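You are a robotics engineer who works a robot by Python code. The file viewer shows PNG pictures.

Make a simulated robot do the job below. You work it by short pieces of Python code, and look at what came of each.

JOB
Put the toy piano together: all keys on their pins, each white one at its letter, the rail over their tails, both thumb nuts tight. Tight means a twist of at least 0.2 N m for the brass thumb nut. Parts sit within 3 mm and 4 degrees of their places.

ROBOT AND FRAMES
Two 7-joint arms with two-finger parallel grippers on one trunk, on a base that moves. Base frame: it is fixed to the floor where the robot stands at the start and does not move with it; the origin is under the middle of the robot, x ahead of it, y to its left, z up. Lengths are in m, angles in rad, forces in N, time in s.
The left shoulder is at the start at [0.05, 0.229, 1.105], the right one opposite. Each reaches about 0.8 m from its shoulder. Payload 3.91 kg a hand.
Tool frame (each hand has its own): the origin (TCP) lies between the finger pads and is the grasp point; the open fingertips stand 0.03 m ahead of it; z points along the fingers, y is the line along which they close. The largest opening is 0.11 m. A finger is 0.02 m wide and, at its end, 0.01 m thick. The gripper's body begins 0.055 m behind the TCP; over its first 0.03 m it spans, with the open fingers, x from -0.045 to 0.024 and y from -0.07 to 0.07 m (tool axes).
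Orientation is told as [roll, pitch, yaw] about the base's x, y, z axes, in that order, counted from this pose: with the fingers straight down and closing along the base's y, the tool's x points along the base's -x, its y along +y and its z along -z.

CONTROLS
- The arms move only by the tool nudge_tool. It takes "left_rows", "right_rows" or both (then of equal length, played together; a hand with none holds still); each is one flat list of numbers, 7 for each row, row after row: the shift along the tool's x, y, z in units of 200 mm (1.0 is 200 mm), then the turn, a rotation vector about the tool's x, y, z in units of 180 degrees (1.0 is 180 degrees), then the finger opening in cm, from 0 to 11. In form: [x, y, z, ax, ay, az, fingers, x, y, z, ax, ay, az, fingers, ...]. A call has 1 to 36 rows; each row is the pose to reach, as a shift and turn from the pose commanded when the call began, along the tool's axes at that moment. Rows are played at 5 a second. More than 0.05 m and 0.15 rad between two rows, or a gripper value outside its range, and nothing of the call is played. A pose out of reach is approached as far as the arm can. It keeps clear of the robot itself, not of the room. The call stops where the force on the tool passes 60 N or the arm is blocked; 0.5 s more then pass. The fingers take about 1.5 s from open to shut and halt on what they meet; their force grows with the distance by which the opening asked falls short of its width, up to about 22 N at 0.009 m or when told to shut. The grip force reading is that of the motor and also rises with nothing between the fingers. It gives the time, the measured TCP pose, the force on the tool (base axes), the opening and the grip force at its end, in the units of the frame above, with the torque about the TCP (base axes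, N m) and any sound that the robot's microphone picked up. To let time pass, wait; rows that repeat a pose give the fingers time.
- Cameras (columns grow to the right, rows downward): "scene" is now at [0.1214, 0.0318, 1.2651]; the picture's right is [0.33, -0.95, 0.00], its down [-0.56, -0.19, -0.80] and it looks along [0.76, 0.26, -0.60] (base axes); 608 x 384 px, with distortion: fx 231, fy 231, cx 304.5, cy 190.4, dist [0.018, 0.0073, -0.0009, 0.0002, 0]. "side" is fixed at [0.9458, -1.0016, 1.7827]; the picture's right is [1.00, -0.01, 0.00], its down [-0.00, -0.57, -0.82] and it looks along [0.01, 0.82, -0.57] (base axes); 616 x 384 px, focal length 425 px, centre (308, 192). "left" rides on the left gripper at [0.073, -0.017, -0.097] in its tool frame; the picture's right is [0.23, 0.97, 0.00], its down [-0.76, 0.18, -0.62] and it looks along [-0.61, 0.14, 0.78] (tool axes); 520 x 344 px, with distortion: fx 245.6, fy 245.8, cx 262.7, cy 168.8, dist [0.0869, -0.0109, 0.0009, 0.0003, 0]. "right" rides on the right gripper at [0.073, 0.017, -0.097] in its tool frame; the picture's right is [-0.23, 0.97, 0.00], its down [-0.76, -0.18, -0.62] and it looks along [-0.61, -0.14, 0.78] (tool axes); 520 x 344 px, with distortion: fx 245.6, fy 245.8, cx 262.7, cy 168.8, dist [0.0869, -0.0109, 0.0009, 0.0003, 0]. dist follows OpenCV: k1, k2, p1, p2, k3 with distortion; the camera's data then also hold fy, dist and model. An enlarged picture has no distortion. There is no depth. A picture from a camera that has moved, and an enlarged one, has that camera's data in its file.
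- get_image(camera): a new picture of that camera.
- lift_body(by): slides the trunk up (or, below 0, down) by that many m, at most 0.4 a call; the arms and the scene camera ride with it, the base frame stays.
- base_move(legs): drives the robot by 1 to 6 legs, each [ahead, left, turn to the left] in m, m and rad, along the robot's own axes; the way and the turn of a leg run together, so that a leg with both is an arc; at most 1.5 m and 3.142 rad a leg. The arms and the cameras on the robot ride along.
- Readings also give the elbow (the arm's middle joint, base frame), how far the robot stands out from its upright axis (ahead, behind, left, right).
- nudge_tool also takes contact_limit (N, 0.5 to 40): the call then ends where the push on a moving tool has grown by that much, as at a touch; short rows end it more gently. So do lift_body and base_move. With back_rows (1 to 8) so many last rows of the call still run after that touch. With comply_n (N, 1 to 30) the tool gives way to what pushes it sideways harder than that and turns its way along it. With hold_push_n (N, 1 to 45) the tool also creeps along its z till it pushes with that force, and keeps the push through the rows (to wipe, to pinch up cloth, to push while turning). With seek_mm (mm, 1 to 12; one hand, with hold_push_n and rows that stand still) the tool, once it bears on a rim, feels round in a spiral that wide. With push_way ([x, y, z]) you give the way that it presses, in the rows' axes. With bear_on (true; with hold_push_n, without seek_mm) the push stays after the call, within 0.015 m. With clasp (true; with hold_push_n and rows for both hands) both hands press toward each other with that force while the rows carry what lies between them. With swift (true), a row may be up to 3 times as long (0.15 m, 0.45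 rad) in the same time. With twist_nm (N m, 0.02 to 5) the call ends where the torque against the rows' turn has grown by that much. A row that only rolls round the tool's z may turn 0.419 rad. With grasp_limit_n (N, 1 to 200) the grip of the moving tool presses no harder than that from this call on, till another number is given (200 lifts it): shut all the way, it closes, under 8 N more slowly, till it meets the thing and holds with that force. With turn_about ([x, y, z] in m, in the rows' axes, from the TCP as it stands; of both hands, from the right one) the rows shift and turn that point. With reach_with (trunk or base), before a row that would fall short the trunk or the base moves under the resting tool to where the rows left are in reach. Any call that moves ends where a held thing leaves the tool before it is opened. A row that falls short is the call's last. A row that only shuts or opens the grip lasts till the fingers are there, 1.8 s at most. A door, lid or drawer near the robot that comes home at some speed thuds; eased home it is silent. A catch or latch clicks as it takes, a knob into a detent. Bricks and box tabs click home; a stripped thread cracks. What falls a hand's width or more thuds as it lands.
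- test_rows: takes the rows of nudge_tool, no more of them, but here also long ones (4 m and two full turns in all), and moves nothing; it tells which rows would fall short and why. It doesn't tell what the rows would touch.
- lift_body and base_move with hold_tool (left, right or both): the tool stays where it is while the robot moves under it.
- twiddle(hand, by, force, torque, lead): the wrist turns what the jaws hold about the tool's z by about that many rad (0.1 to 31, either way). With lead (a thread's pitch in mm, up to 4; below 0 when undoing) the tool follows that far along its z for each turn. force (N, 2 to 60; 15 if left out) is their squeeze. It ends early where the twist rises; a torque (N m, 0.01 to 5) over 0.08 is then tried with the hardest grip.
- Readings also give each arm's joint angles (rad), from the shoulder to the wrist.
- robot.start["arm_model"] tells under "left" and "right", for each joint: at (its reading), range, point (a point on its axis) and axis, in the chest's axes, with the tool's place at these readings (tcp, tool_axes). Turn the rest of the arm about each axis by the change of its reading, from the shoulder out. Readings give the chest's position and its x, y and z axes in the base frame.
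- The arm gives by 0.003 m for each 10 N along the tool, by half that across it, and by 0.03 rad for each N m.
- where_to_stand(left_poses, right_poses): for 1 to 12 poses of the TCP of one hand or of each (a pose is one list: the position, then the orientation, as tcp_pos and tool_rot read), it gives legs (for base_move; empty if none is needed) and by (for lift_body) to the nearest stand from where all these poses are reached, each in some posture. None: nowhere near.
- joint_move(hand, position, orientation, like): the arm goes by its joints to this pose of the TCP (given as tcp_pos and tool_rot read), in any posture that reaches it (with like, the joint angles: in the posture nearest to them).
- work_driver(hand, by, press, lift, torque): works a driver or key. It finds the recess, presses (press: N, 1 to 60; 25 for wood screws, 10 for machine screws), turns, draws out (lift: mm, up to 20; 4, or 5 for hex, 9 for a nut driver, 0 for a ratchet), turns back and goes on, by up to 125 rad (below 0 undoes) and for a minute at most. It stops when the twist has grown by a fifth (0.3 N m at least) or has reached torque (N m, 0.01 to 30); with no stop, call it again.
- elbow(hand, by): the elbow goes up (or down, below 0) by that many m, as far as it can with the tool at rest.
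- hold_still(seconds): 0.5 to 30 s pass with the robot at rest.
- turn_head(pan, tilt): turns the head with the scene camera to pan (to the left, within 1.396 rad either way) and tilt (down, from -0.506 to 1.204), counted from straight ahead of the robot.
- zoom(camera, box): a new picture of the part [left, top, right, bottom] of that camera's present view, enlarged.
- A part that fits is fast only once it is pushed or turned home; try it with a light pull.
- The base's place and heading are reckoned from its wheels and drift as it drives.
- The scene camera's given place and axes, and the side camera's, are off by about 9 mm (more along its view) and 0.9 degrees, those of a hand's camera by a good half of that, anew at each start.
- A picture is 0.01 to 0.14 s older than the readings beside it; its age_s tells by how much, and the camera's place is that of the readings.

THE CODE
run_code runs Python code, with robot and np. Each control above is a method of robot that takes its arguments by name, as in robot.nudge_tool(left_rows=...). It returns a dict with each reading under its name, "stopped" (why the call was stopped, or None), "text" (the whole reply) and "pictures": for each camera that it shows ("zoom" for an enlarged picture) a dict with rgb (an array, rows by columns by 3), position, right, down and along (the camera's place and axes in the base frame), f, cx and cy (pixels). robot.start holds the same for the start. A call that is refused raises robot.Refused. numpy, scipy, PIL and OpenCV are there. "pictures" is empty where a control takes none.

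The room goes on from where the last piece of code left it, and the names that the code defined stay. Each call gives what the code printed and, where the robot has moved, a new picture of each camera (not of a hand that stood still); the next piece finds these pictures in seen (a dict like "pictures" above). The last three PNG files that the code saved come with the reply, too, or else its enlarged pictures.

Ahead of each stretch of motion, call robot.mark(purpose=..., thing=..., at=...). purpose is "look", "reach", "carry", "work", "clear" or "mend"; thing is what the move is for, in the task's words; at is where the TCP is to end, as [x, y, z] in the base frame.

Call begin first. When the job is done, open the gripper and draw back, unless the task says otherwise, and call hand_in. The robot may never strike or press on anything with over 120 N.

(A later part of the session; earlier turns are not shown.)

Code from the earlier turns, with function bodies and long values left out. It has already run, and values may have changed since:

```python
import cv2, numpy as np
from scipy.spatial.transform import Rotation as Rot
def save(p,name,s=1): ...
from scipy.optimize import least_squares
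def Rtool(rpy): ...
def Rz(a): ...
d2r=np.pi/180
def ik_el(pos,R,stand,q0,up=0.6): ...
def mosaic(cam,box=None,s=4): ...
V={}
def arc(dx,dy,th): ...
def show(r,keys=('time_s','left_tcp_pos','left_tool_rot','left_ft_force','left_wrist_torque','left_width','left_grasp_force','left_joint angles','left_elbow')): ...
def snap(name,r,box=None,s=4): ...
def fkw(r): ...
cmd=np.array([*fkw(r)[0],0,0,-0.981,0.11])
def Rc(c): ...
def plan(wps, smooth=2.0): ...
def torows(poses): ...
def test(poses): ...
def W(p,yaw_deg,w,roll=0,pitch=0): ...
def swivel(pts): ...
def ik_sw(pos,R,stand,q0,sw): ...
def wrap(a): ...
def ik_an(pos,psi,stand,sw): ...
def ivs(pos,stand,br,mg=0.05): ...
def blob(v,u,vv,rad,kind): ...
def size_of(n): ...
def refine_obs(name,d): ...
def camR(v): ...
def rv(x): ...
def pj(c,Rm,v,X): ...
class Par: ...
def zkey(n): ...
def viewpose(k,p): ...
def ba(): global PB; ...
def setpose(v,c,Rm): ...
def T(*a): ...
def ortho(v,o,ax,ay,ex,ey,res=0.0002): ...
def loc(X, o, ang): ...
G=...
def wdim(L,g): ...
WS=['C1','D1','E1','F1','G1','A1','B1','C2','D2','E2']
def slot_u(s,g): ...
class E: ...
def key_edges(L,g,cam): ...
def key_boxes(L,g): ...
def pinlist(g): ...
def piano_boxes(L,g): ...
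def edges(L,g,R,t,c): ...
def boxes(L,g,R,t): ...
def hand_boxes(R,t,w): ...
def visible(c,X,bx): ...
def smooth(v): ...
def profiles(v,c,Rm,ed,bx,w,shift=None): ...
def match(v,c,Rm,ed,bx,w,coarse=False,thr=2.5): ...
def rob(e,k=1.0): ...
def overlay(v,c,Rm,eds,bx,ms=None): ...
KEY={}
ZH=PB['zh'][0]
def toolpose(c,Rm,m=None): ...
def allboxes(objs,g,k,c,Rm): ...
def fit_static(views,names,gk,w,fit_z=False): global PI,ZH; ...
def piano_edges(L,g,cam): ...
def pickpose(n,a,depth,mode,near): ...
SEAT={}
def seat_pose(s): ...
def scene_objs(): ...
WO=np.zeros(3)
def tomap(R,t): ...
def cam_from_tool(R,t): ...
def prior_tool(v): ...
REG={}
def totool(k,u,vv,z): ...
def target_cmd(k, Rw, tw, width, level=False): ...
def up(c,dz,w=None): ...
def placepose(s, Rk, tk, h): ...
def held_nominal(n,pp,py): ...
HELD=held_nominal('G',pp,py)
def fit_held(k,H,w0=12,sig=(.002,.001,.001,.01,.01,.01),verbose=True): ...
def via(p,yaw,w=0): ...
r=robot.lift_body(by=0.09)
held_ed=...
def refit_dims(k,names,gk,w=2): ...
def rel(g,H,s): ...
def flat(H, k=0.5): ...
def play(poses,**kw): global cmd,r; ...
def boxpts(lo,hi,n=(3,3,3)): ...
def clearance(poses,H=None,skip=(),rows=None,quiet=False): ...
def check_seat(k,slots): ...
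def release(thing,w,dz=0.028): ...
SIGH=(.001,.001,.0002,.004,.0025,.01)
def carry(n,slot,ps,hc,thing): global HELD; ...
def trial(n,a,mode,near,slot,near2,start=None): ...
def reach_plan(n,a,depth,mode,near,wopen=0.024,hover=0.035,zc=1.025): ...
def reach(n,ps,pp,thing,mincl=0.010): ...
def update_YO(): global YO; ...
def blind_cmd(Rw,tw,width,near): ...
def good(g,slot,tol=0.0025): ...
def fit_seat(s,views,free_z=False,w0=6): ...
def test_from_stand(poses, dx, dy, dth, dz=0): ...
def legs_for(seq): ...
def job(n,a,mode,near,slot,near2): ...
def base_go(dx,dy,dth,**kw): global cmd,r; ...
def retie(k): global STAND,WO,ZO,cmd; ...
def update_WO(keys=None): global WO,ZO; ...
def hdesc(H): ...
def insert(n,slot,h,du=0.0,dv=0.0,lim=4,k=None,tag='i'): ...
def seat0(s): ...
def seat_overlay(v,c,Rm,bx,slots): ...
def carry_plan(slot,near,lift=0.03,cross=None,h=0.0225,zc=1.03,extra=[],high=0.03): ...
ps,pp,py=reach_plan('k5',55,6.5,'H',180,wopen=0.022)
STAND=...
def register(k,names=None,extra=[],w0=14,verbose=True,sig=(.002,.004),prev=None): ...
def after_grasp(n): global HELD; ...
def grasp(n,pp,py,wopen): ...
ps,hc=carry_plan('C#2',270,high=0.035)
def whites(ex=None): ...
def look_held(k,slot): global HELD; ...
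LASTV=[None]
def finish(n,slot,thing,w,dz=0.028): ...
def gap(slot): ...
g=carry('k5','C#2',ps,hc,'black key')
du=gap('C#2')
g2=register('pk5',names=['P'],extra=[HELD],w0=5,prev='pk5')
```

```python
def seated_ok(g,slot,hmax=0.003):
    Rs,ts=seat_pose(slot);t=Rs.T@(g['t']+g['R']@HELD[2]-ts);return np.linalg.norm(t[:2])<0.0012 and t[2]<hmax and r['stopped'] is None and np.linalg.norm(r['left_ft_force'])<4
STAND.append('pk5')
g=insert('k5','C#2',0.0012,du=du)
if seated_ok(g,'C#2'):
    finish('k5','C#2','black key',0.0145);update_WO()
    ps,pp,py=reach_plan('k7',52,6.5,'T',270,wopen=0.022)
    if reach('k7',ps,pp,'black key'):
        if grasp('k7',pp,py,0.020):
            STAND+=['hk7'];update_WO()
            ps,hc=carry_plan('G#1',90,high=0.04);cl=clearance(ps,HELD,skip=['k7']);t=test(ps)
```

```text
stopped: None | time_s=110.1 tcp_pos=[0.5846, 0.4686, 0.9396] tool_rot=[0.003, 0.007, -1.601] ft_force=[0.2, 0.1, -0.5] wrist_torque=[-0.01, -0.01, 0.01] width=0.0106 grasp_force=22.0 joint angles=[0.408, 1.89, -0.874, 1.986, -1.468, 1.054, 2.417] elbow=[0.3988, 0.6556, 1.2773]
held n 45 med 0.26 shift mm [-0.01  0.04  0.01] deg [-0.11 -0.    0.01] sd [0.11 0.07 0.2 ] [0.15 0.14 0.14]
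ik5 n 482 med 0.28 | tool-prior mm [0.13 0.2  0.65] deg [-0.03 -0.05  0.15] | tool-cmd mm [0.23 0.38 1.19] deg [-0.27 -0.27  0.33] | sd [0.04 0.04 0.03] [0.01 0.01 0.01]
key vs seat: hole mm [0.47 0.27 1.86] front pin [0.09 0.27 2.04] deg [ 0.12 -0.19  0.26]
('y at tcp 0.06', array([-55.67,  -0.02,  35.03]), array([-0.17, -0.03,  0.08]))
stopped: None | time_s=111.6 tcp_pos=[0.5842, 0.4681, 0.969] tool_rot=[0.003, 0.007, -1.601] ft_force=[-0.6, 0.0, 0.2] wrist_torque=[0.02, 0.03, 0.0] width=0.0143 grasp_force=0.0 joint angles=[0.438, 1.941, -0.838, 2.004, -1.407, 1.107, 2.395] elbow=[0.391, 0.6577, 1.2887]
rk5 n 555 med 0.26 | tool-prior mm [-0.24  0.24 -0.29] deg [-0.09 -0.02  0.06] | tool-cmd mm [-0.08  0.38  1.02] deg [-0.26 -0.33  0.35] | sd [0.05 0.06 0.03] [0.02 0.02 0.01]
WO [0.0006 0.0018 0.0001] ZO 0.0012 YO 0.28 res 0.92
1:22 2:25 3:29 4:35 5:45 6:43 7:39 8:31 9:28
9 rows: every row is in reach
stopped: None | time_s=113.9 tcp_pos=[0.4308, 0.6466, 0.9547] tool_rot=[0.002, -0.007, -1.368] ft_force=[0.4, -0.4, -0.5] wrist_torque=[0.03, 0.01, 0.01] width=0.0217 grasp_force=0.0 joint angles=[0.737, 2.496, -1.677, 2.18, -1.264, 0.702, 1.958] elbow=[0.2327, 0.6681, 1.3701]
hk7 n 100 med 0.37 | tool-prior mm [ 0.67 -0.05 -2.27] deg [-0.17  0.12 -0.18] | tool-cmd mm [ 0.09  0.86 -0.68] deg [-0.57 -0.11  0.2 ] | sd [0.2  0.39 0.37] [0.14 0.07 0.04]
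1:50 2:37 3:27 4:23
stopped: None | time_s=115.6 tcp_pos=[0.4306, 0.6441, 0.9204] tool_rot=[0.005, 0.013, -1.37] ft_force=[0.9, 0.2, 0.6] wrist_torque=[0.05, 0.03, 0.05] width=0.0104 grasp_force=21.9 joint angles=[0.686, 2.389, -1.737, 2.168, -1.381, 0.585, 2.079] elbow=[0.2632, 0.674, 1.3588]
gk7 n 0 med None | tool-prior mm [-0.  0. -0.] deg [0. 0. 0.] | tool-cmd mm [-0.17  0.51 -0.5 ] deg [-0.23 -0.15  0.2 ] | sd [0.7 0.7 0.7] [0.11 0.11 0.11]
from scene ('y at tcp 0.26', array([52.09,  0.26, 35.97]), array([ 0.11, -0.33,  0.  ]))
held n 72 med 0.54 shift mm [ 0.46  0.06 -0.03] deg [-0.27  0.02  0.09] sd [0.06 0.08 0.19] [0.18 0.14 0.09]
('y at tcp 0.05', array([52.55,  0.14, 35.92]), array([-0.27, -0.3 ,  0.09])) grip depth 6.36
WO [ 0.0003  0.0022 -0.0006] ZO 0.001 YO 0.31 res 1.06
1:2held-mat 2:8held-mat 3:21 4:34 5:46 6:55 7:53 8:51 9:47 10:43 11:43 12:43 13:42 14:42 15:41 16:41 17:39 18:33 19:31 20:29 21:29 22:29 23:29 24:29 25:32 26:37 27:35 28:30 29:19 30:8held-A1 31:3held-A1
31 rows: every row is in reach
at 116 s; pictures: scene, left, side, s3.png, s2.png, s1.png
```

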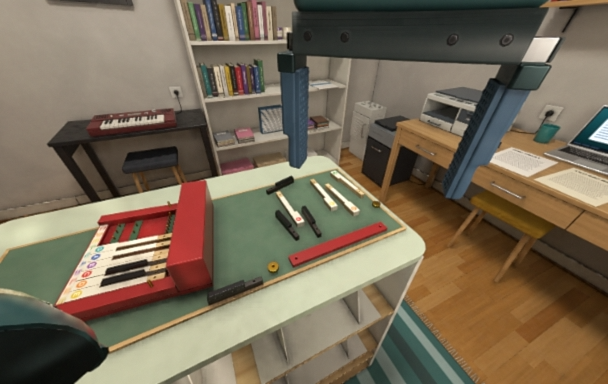

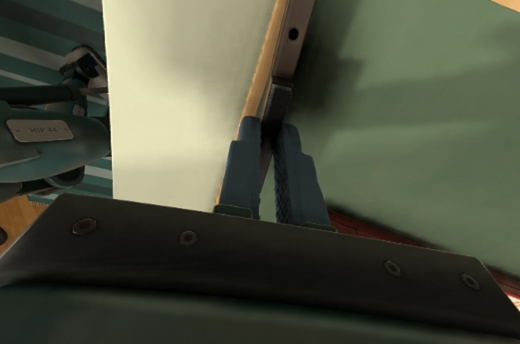

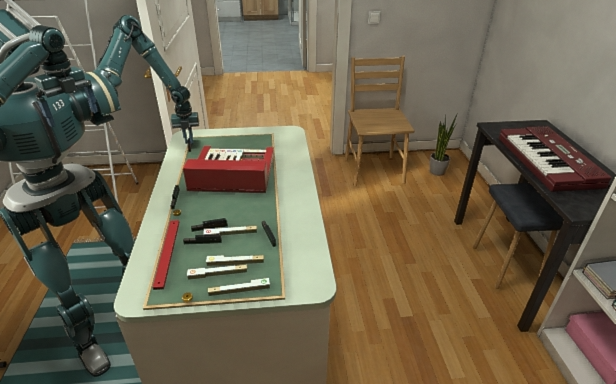

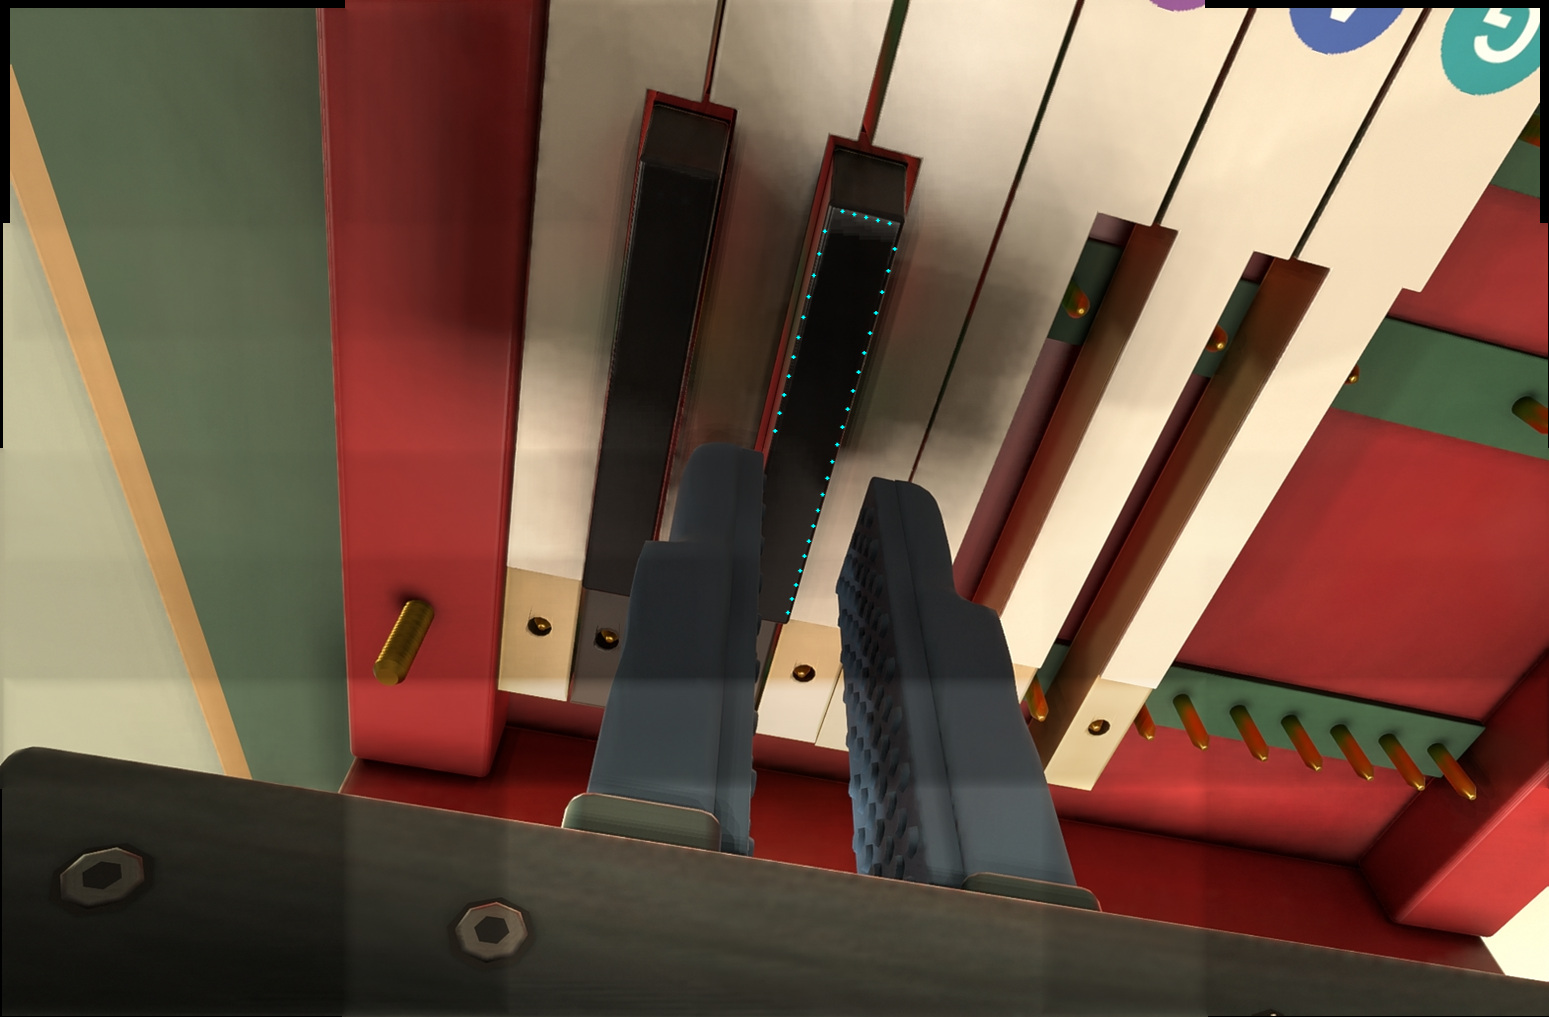

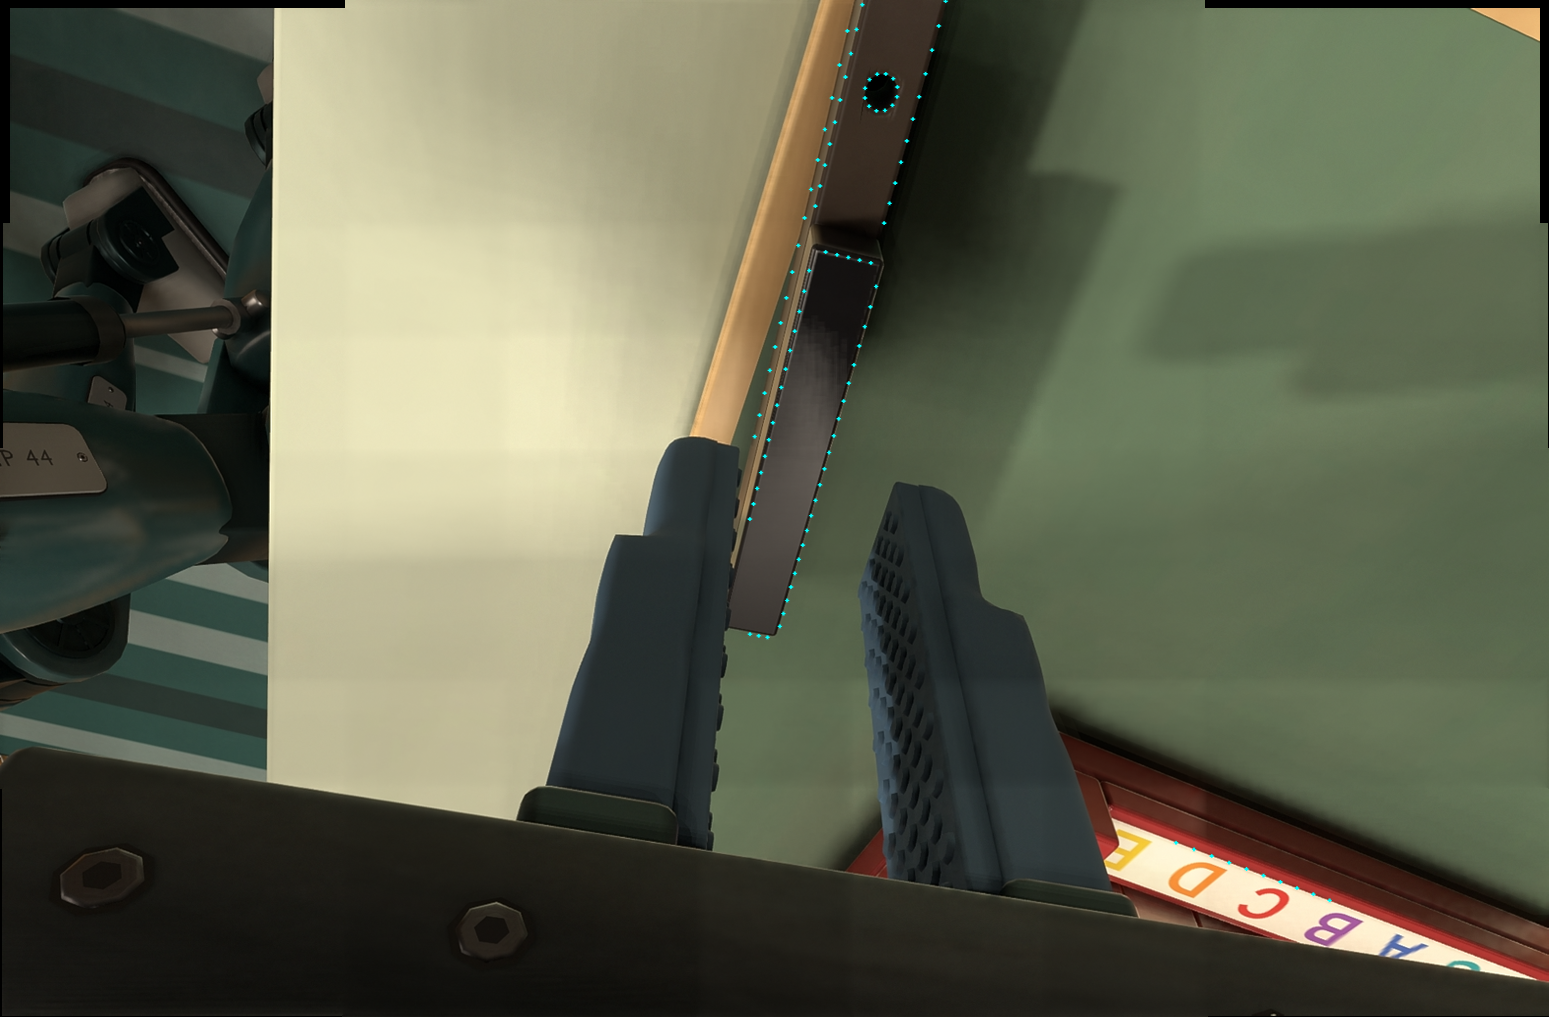

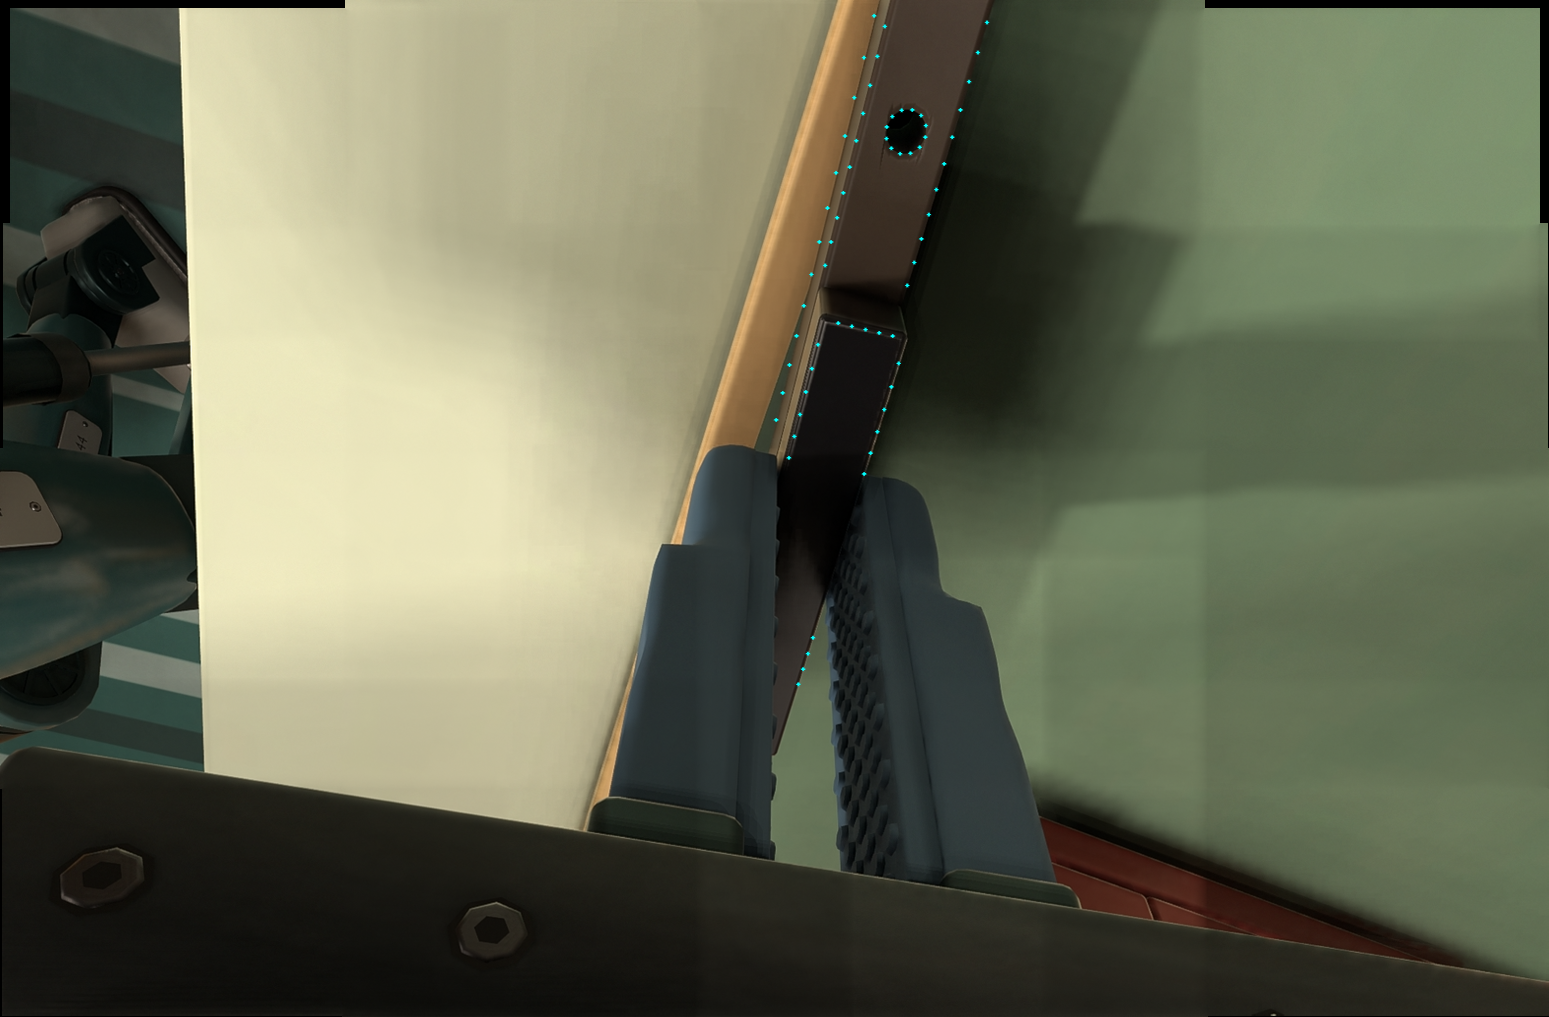

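```python
g=carry('k7','G#1',ps,hc,'black key')
for s in ('G1','A1','B1'): fit_seat(s,['pk7'])
du=gap('G#1')
```

```text
stopped: None | time_s=122.1 tcp_pos=[0.6536, 0.4641, 0.9619] tool_rot=[-0.008, 0.004, 1.539] ft_force=[0.3, -0.1, -0.4] wrist_torque=[0.01, -0.01, -0.02] width=0.0103 grasp_force=22.1 joint angles=[0.75, 1.662, -0.955, 1.709, -1.532, 1.353, -0.852] elbow=[0.4233, 0.648, 1.2138]
held n 72 med 0.26 shift mm [ 0.08 -0.   -0.04] deg [-0.14  0.01  0.02] sd [0.07 0.06 0.19] [0.14 0.14 0.08]
pk7 n 563 med 0.2 | tool-prior mm [-0.03 -0.32  0.79] deg [-0.08  0.02  0.11] | tool-cmd mm [ 0.11 -0.15  2.1 ] deg [-0.02 -0.13  0.5 ] | sd [0.03 0.05 0.04] [0.02 0.01 0.01]
key vs seat: hole mm [ 0.36 -0.23 23.61] front pin [ 0.11 -0.23 23.58] deg [-0.02  0.01  0.17]
('y at tcp 0.05', array([52.63,  0.15, 35.88]), array([-0.41, -0.3 ,  0.11]))
G1 n 60 med 0.18 hole u,v [0.32 0.49] front u 0.63
A1 n 46 med 0.12 hole u,v [0.21 0.1 ] front u 0.42
B1 n 81 med 0.3 hole u,v [-0.29 -0.23] front u 0.4
neighbours ['G1', 'A1'] u at tail [0.32 0.21] u at front [0.57 0.38] v [0.49 0.1 ]
at 122 s; pictures: scene, left, side, s1.png
```

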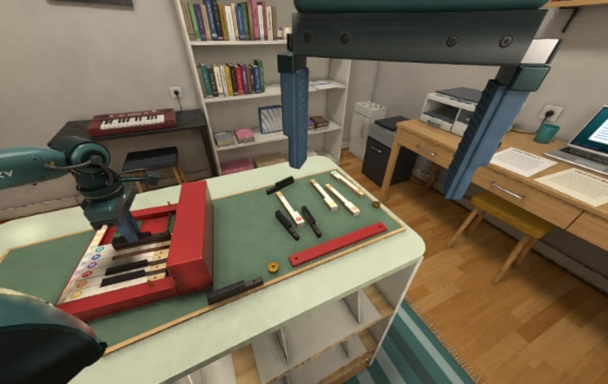

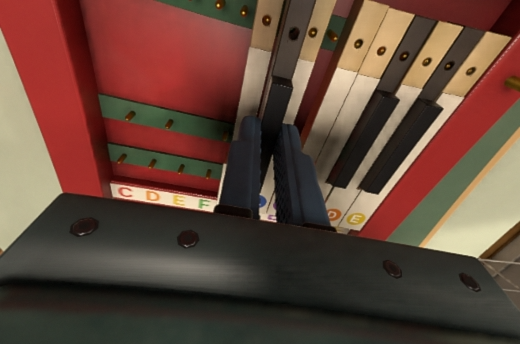

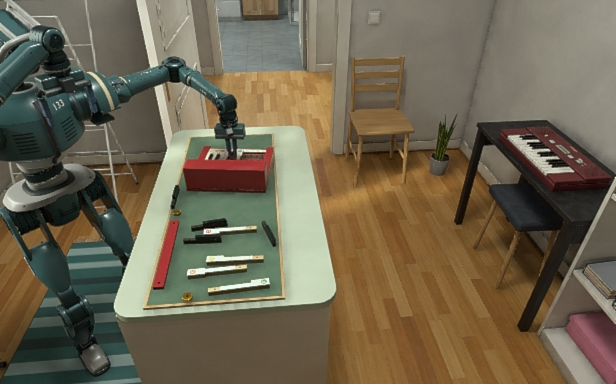

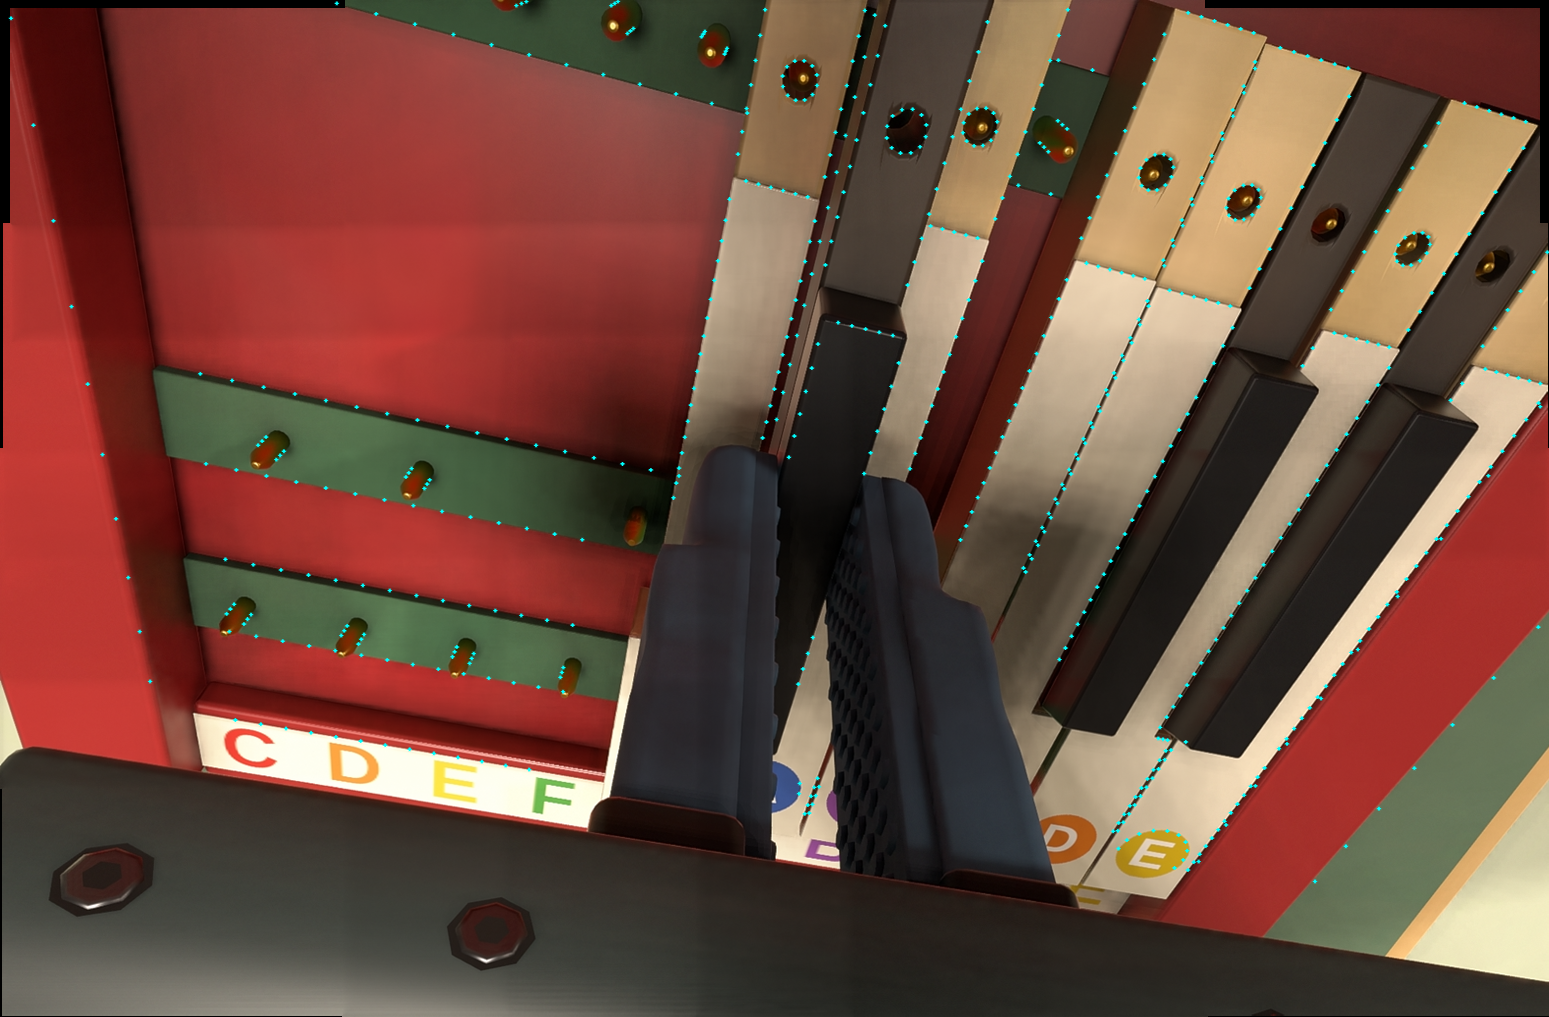

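```python
STAND.append('pk7')
g=insert('k7','G#1',0.0012,du=0.0003)
if seated_ok(g,'G#1'):
    finish('k7','G#1','black key',0.0145);update_WO()
    pp,py=pickpose('k4',46,6,'T',90);hv=blind_cmd(Rtool([0,0,py*d2r]),pp+[0,0,0.035],0.022,py)
    ps=plan([(via([0.56,0.45,1.0],cmd[5],0.02),0.035),(via([0.465,0.39,1.0],hv[5],0.022),0.04),(via([0.462,0.29,0.985],hv[5],0.022),0.04),(hv,0.03)],2.5)
    clearance(ps);test(np.vstack([ps,up(hv,-0.035)]));clearance(np.vstack([ps,up(hv,-0.035)]),skip=['k4'])
```

```text
stopped: None | time_s=124.0 tcp_pos=[0.6533, 0.4634, 0.9407] tool_rot=[-0.006, 0.007, 1.531] ft_force=[-0.7, -0.3, -0.3] wrist_torque=[0.0, -0.01, 0.01] width=0.0103 grasp_force=22.2 joint angles=[0.721, 1.644, -0.984, 1.693, -1.546, 1.295, -0.862] elbow=[0.428, 0.6481, 1.2092]
held n 68 med 0.44 shift mm [-0.02  0.24  0.06] deg [-0.38 -0.01 -0.19] sd [0.07 0.1  0.19] [0.15 0.14 0.11]
ik7 n 483 med 0.24 | tool-prior mm [ 0.03 -0.05 -0.34] deg [-0.06  0.11 -0.06] | tool-cmd mm [ 0.21 -0.06  1.83] deg [-0.1   0.    0.21] | sd [0.03 0.04 0.03] [0.02 0.01 0.01]
key vs seat: hole mm [0.04 0.03 1.02] front pin [0.47 0.03 0.88] deg [-0.09  0.13 -0.29]
('y at tcp 0.29', array([52.61,  0.23, 35.95]), array([-0.79, -0.31, -0.08]))
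stopped: None | time_s=125.5 tcp_pos=[0.654, 0.4645, 0.9679] tool_rot=[-0.007, 0.005, 1.532] ft_force=[-0.4, 0.9, 0.7] wrist_torque=[-0.01, 0.0, 0.01] width=0.0147 grasp_force=0.1 joint angles=[0.749, 1.669, -0.939, 1.71, -1.524, 1.365, -0.864] elbow=[0.4216, 0.6536, 1.2157]
rk7 n 592 med 0.19 | tool-prior mm [-0.34  0.07 -0.89] deg [-0.02 -0.08  0.08] | tool-cmd mm [-0.08  0.37  1.09] deg [-0.11 -0.13  0.23] | sd [0.03 0.05 0.04] [0.02 0.01 0.01]
WO [-0.0001  0.0028 -0.0014] ZO 0.001 YO 0.37 res 0.78
1:21 2:25 3:34 4:43 5:44 6:39 7:18 8:5finger-P 9:11finger-P 10:6finger-P 11:5finger-P 12:20 13:29
14 rows: every row is in reach
1:21 2:25 3:34 4:43 5:44 6:39 7:18 8:5finger-P 9:11finger-P 10:6finger-P 11:5finger-P 12:20 13:29 14:4body-P
at 126 s; pictures: scene, left, side, s1.png, s3.png
```

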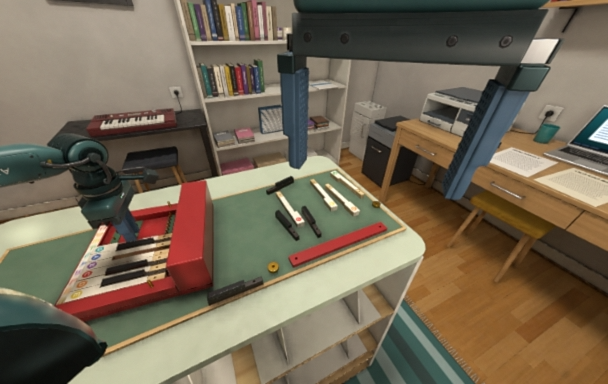

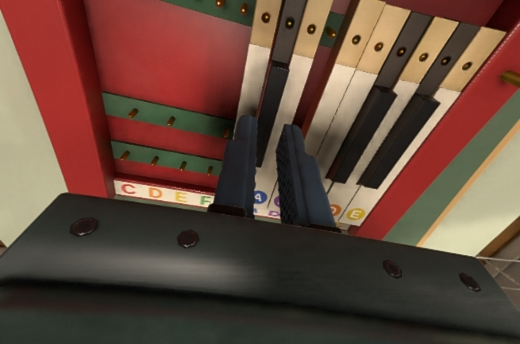

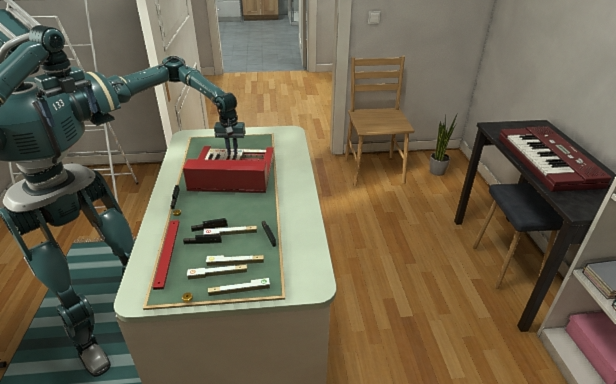

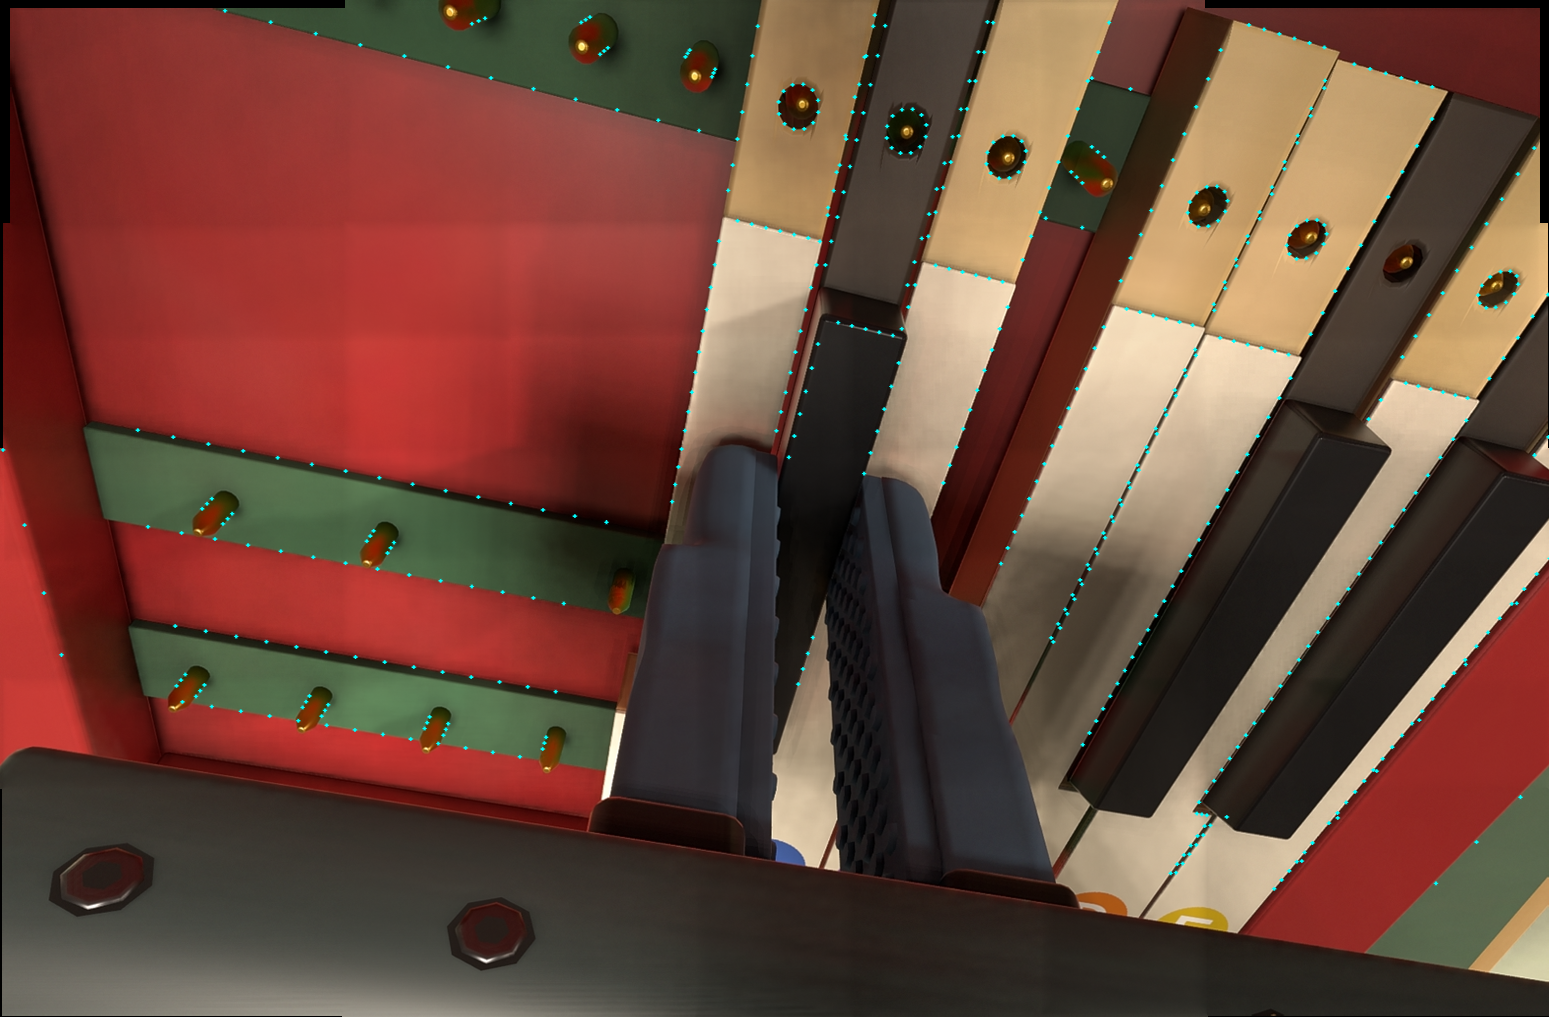

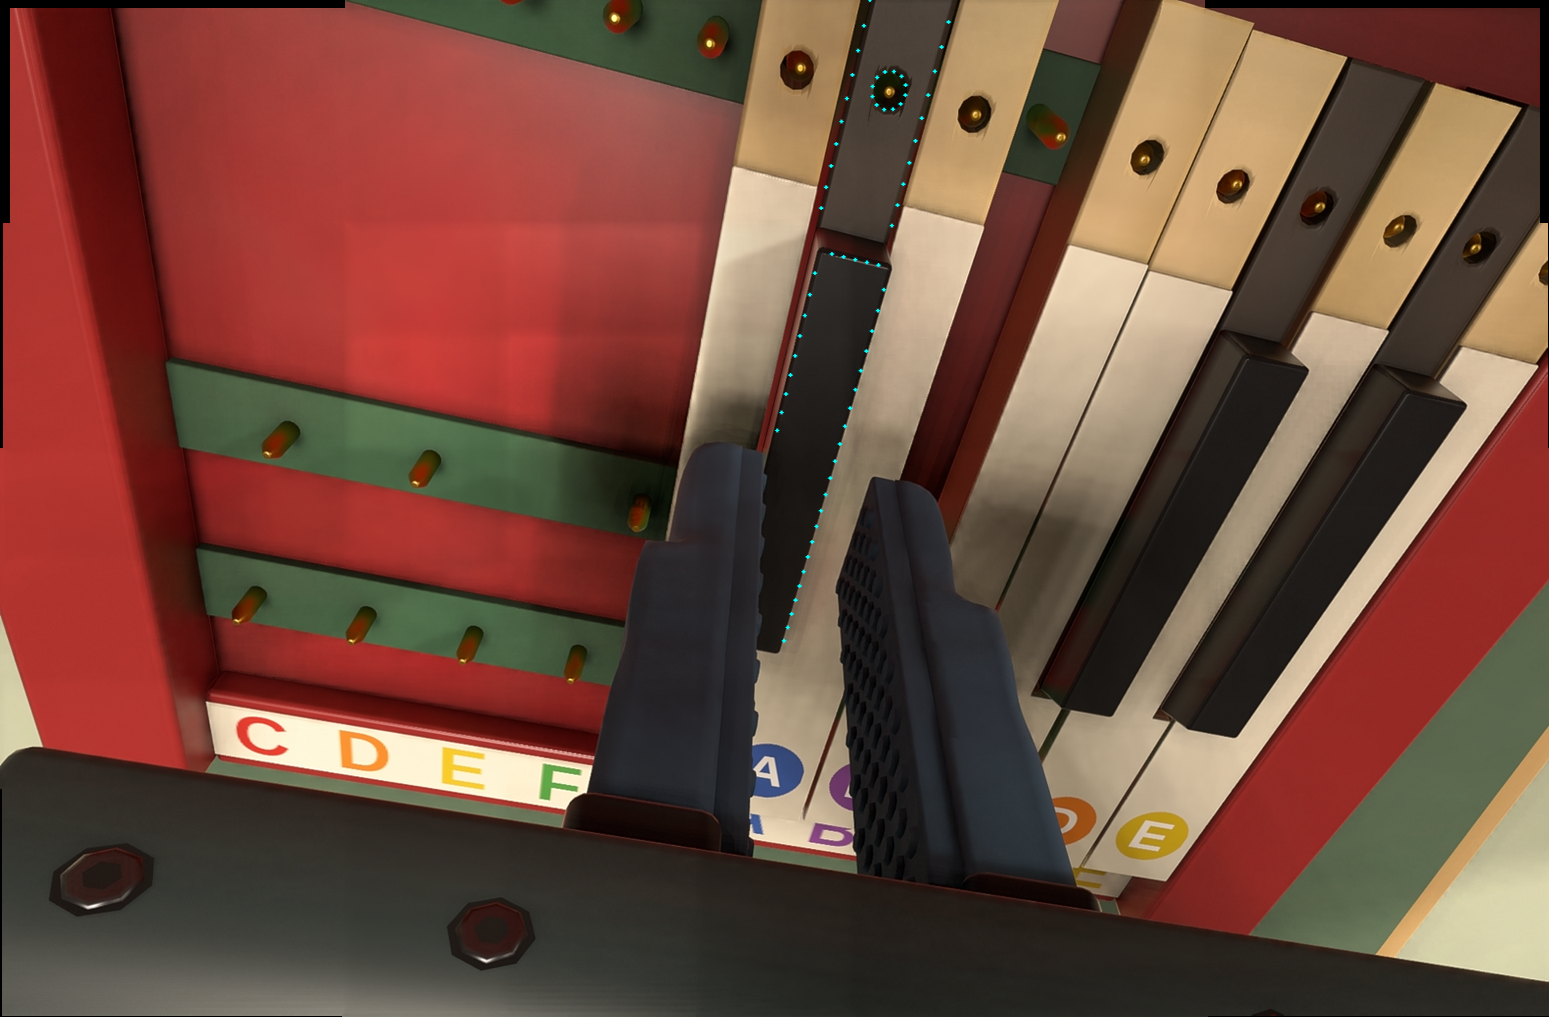

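```python
pp,py=pickpose('k4',42,6,'T',90);hv=blind_cmd(Rtool([0,0,py*d2r]),pp+[0,0,0.035],0.022,py)
ps=plan([(via([0.615,0.435,1.025],cmd[5],0.02),0.035),(via([0.485,0.28,1.025],hv[5],0.022),0.04),(hv,0.03)],2.5)
if reach('k4',ps,pp,'black key'):
    if grasp('k4',pp,py,0.020):
        STAND+=['hk4'];update_WO()
        Rw,tw=placepose('A#1',HELD[1],HELD[2],0.0225);hc=blind_cmd(Rw,tw,0,90);e=up(hc,0.075);e[1]+=0.004
        ps=plan([(up(cmd,0.03),0.02),(via([0.473,0.265,1.04],cmd[5]),0.035),(e,0.04),(hc,0.025)],2.5)
        cl=clearance(ps,HELD,skip=['k4']);t=test(ps)
```

```text
1:22 2:31 3:48 4:50 5:31 6:25 7:25 8:24 9:17 10:15finger-P 11:23 12:30 13:29
13 rows: every row is in reach
stopped: None | time_s=128.4 tcp_pos=[0.4708, 0.2543, 0.9556] tool_rot=[-0.004, 0.001, 1.654] ft_force=[0.6, 0.3, -0.4] wrist_torque=[0.0, -0.01, 0.01] width=0.0214 grasp_force=0.1 joint angles=[0.848, 1.159, -0.96, 2.276, -1.824, 1.691, 0.213] elbow=[0.489, 0.5524, 1.1127]
hk4 n 99 med 0.26 | tool-prior mm [-0.34 -0.37 -1.88] deg [-0.03 -0.    0.17] | tool-cmd mm [ 0.87 -0.31 -1.14] deg [-0.05 -0.21  0.28] | sd [0.3  0.54 0.27] [0.18 0.1  0.04]
1:33 2:20 3:10body-P 4:6body-P
stopped: None | time_s=130.0 tcp_pos=[0.4695, 0.2547, 0.9231] tool_rot=[-0.004, 0.001, 1.654] ft_force=[0.1, 0.4, -0.1] wrist_torque=[0.05, -0.02, -0.02] width=0.0103 grasp_force=21.7 joint angles=[0.784, 1.148, -1.004, 2.253, -1.913, 1.625, 0.202] elbow=[0.4854, 0.556, 1.1047]
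gk4 n 0 med None | tool-prior mm [ 0.  0. -0.] deg [0. 0. 0.] | tool-cmd mm [ 0.89 -0.28 -0.32] deg [-0.05 -0.32  0.12] | sd [0.7 0.7 0.7] [0.11 0.11 0.11]
from scene ('y at tcp 0.09', array([42.02, -0.02, 36.83]), array([-0.11, -0.01, -0.15]))
held n 86 med 0.47 shift mm [-1.   -0.48 -0.02] deg [ 0.35 -0.06 -0.08] sd [0.04 0.07 0.18] [0.18 0.12 0.09]
('y at tcp -0.48', array([41.02, -0.59, 36.86]), array([ 0.35, -0.07, -0.16])) grip depth 5.19
WO [ 0.0005  0.0022 -0.0003] ZO 0.0007 YO 0.28 res 0.74
1:2held-mat 2:8held-mat 3:24 4:25 5:18 6:11held-P 7:14held-P 8:15held-P 9:14held-P 10:14held-P 11:12held-P 12:16 13:27 14:20 15:9held-B1 16:4held-B1
16 rows: every row is in reach
at 130 s; pictures: scene, left, side, s2.png, s1.png
```

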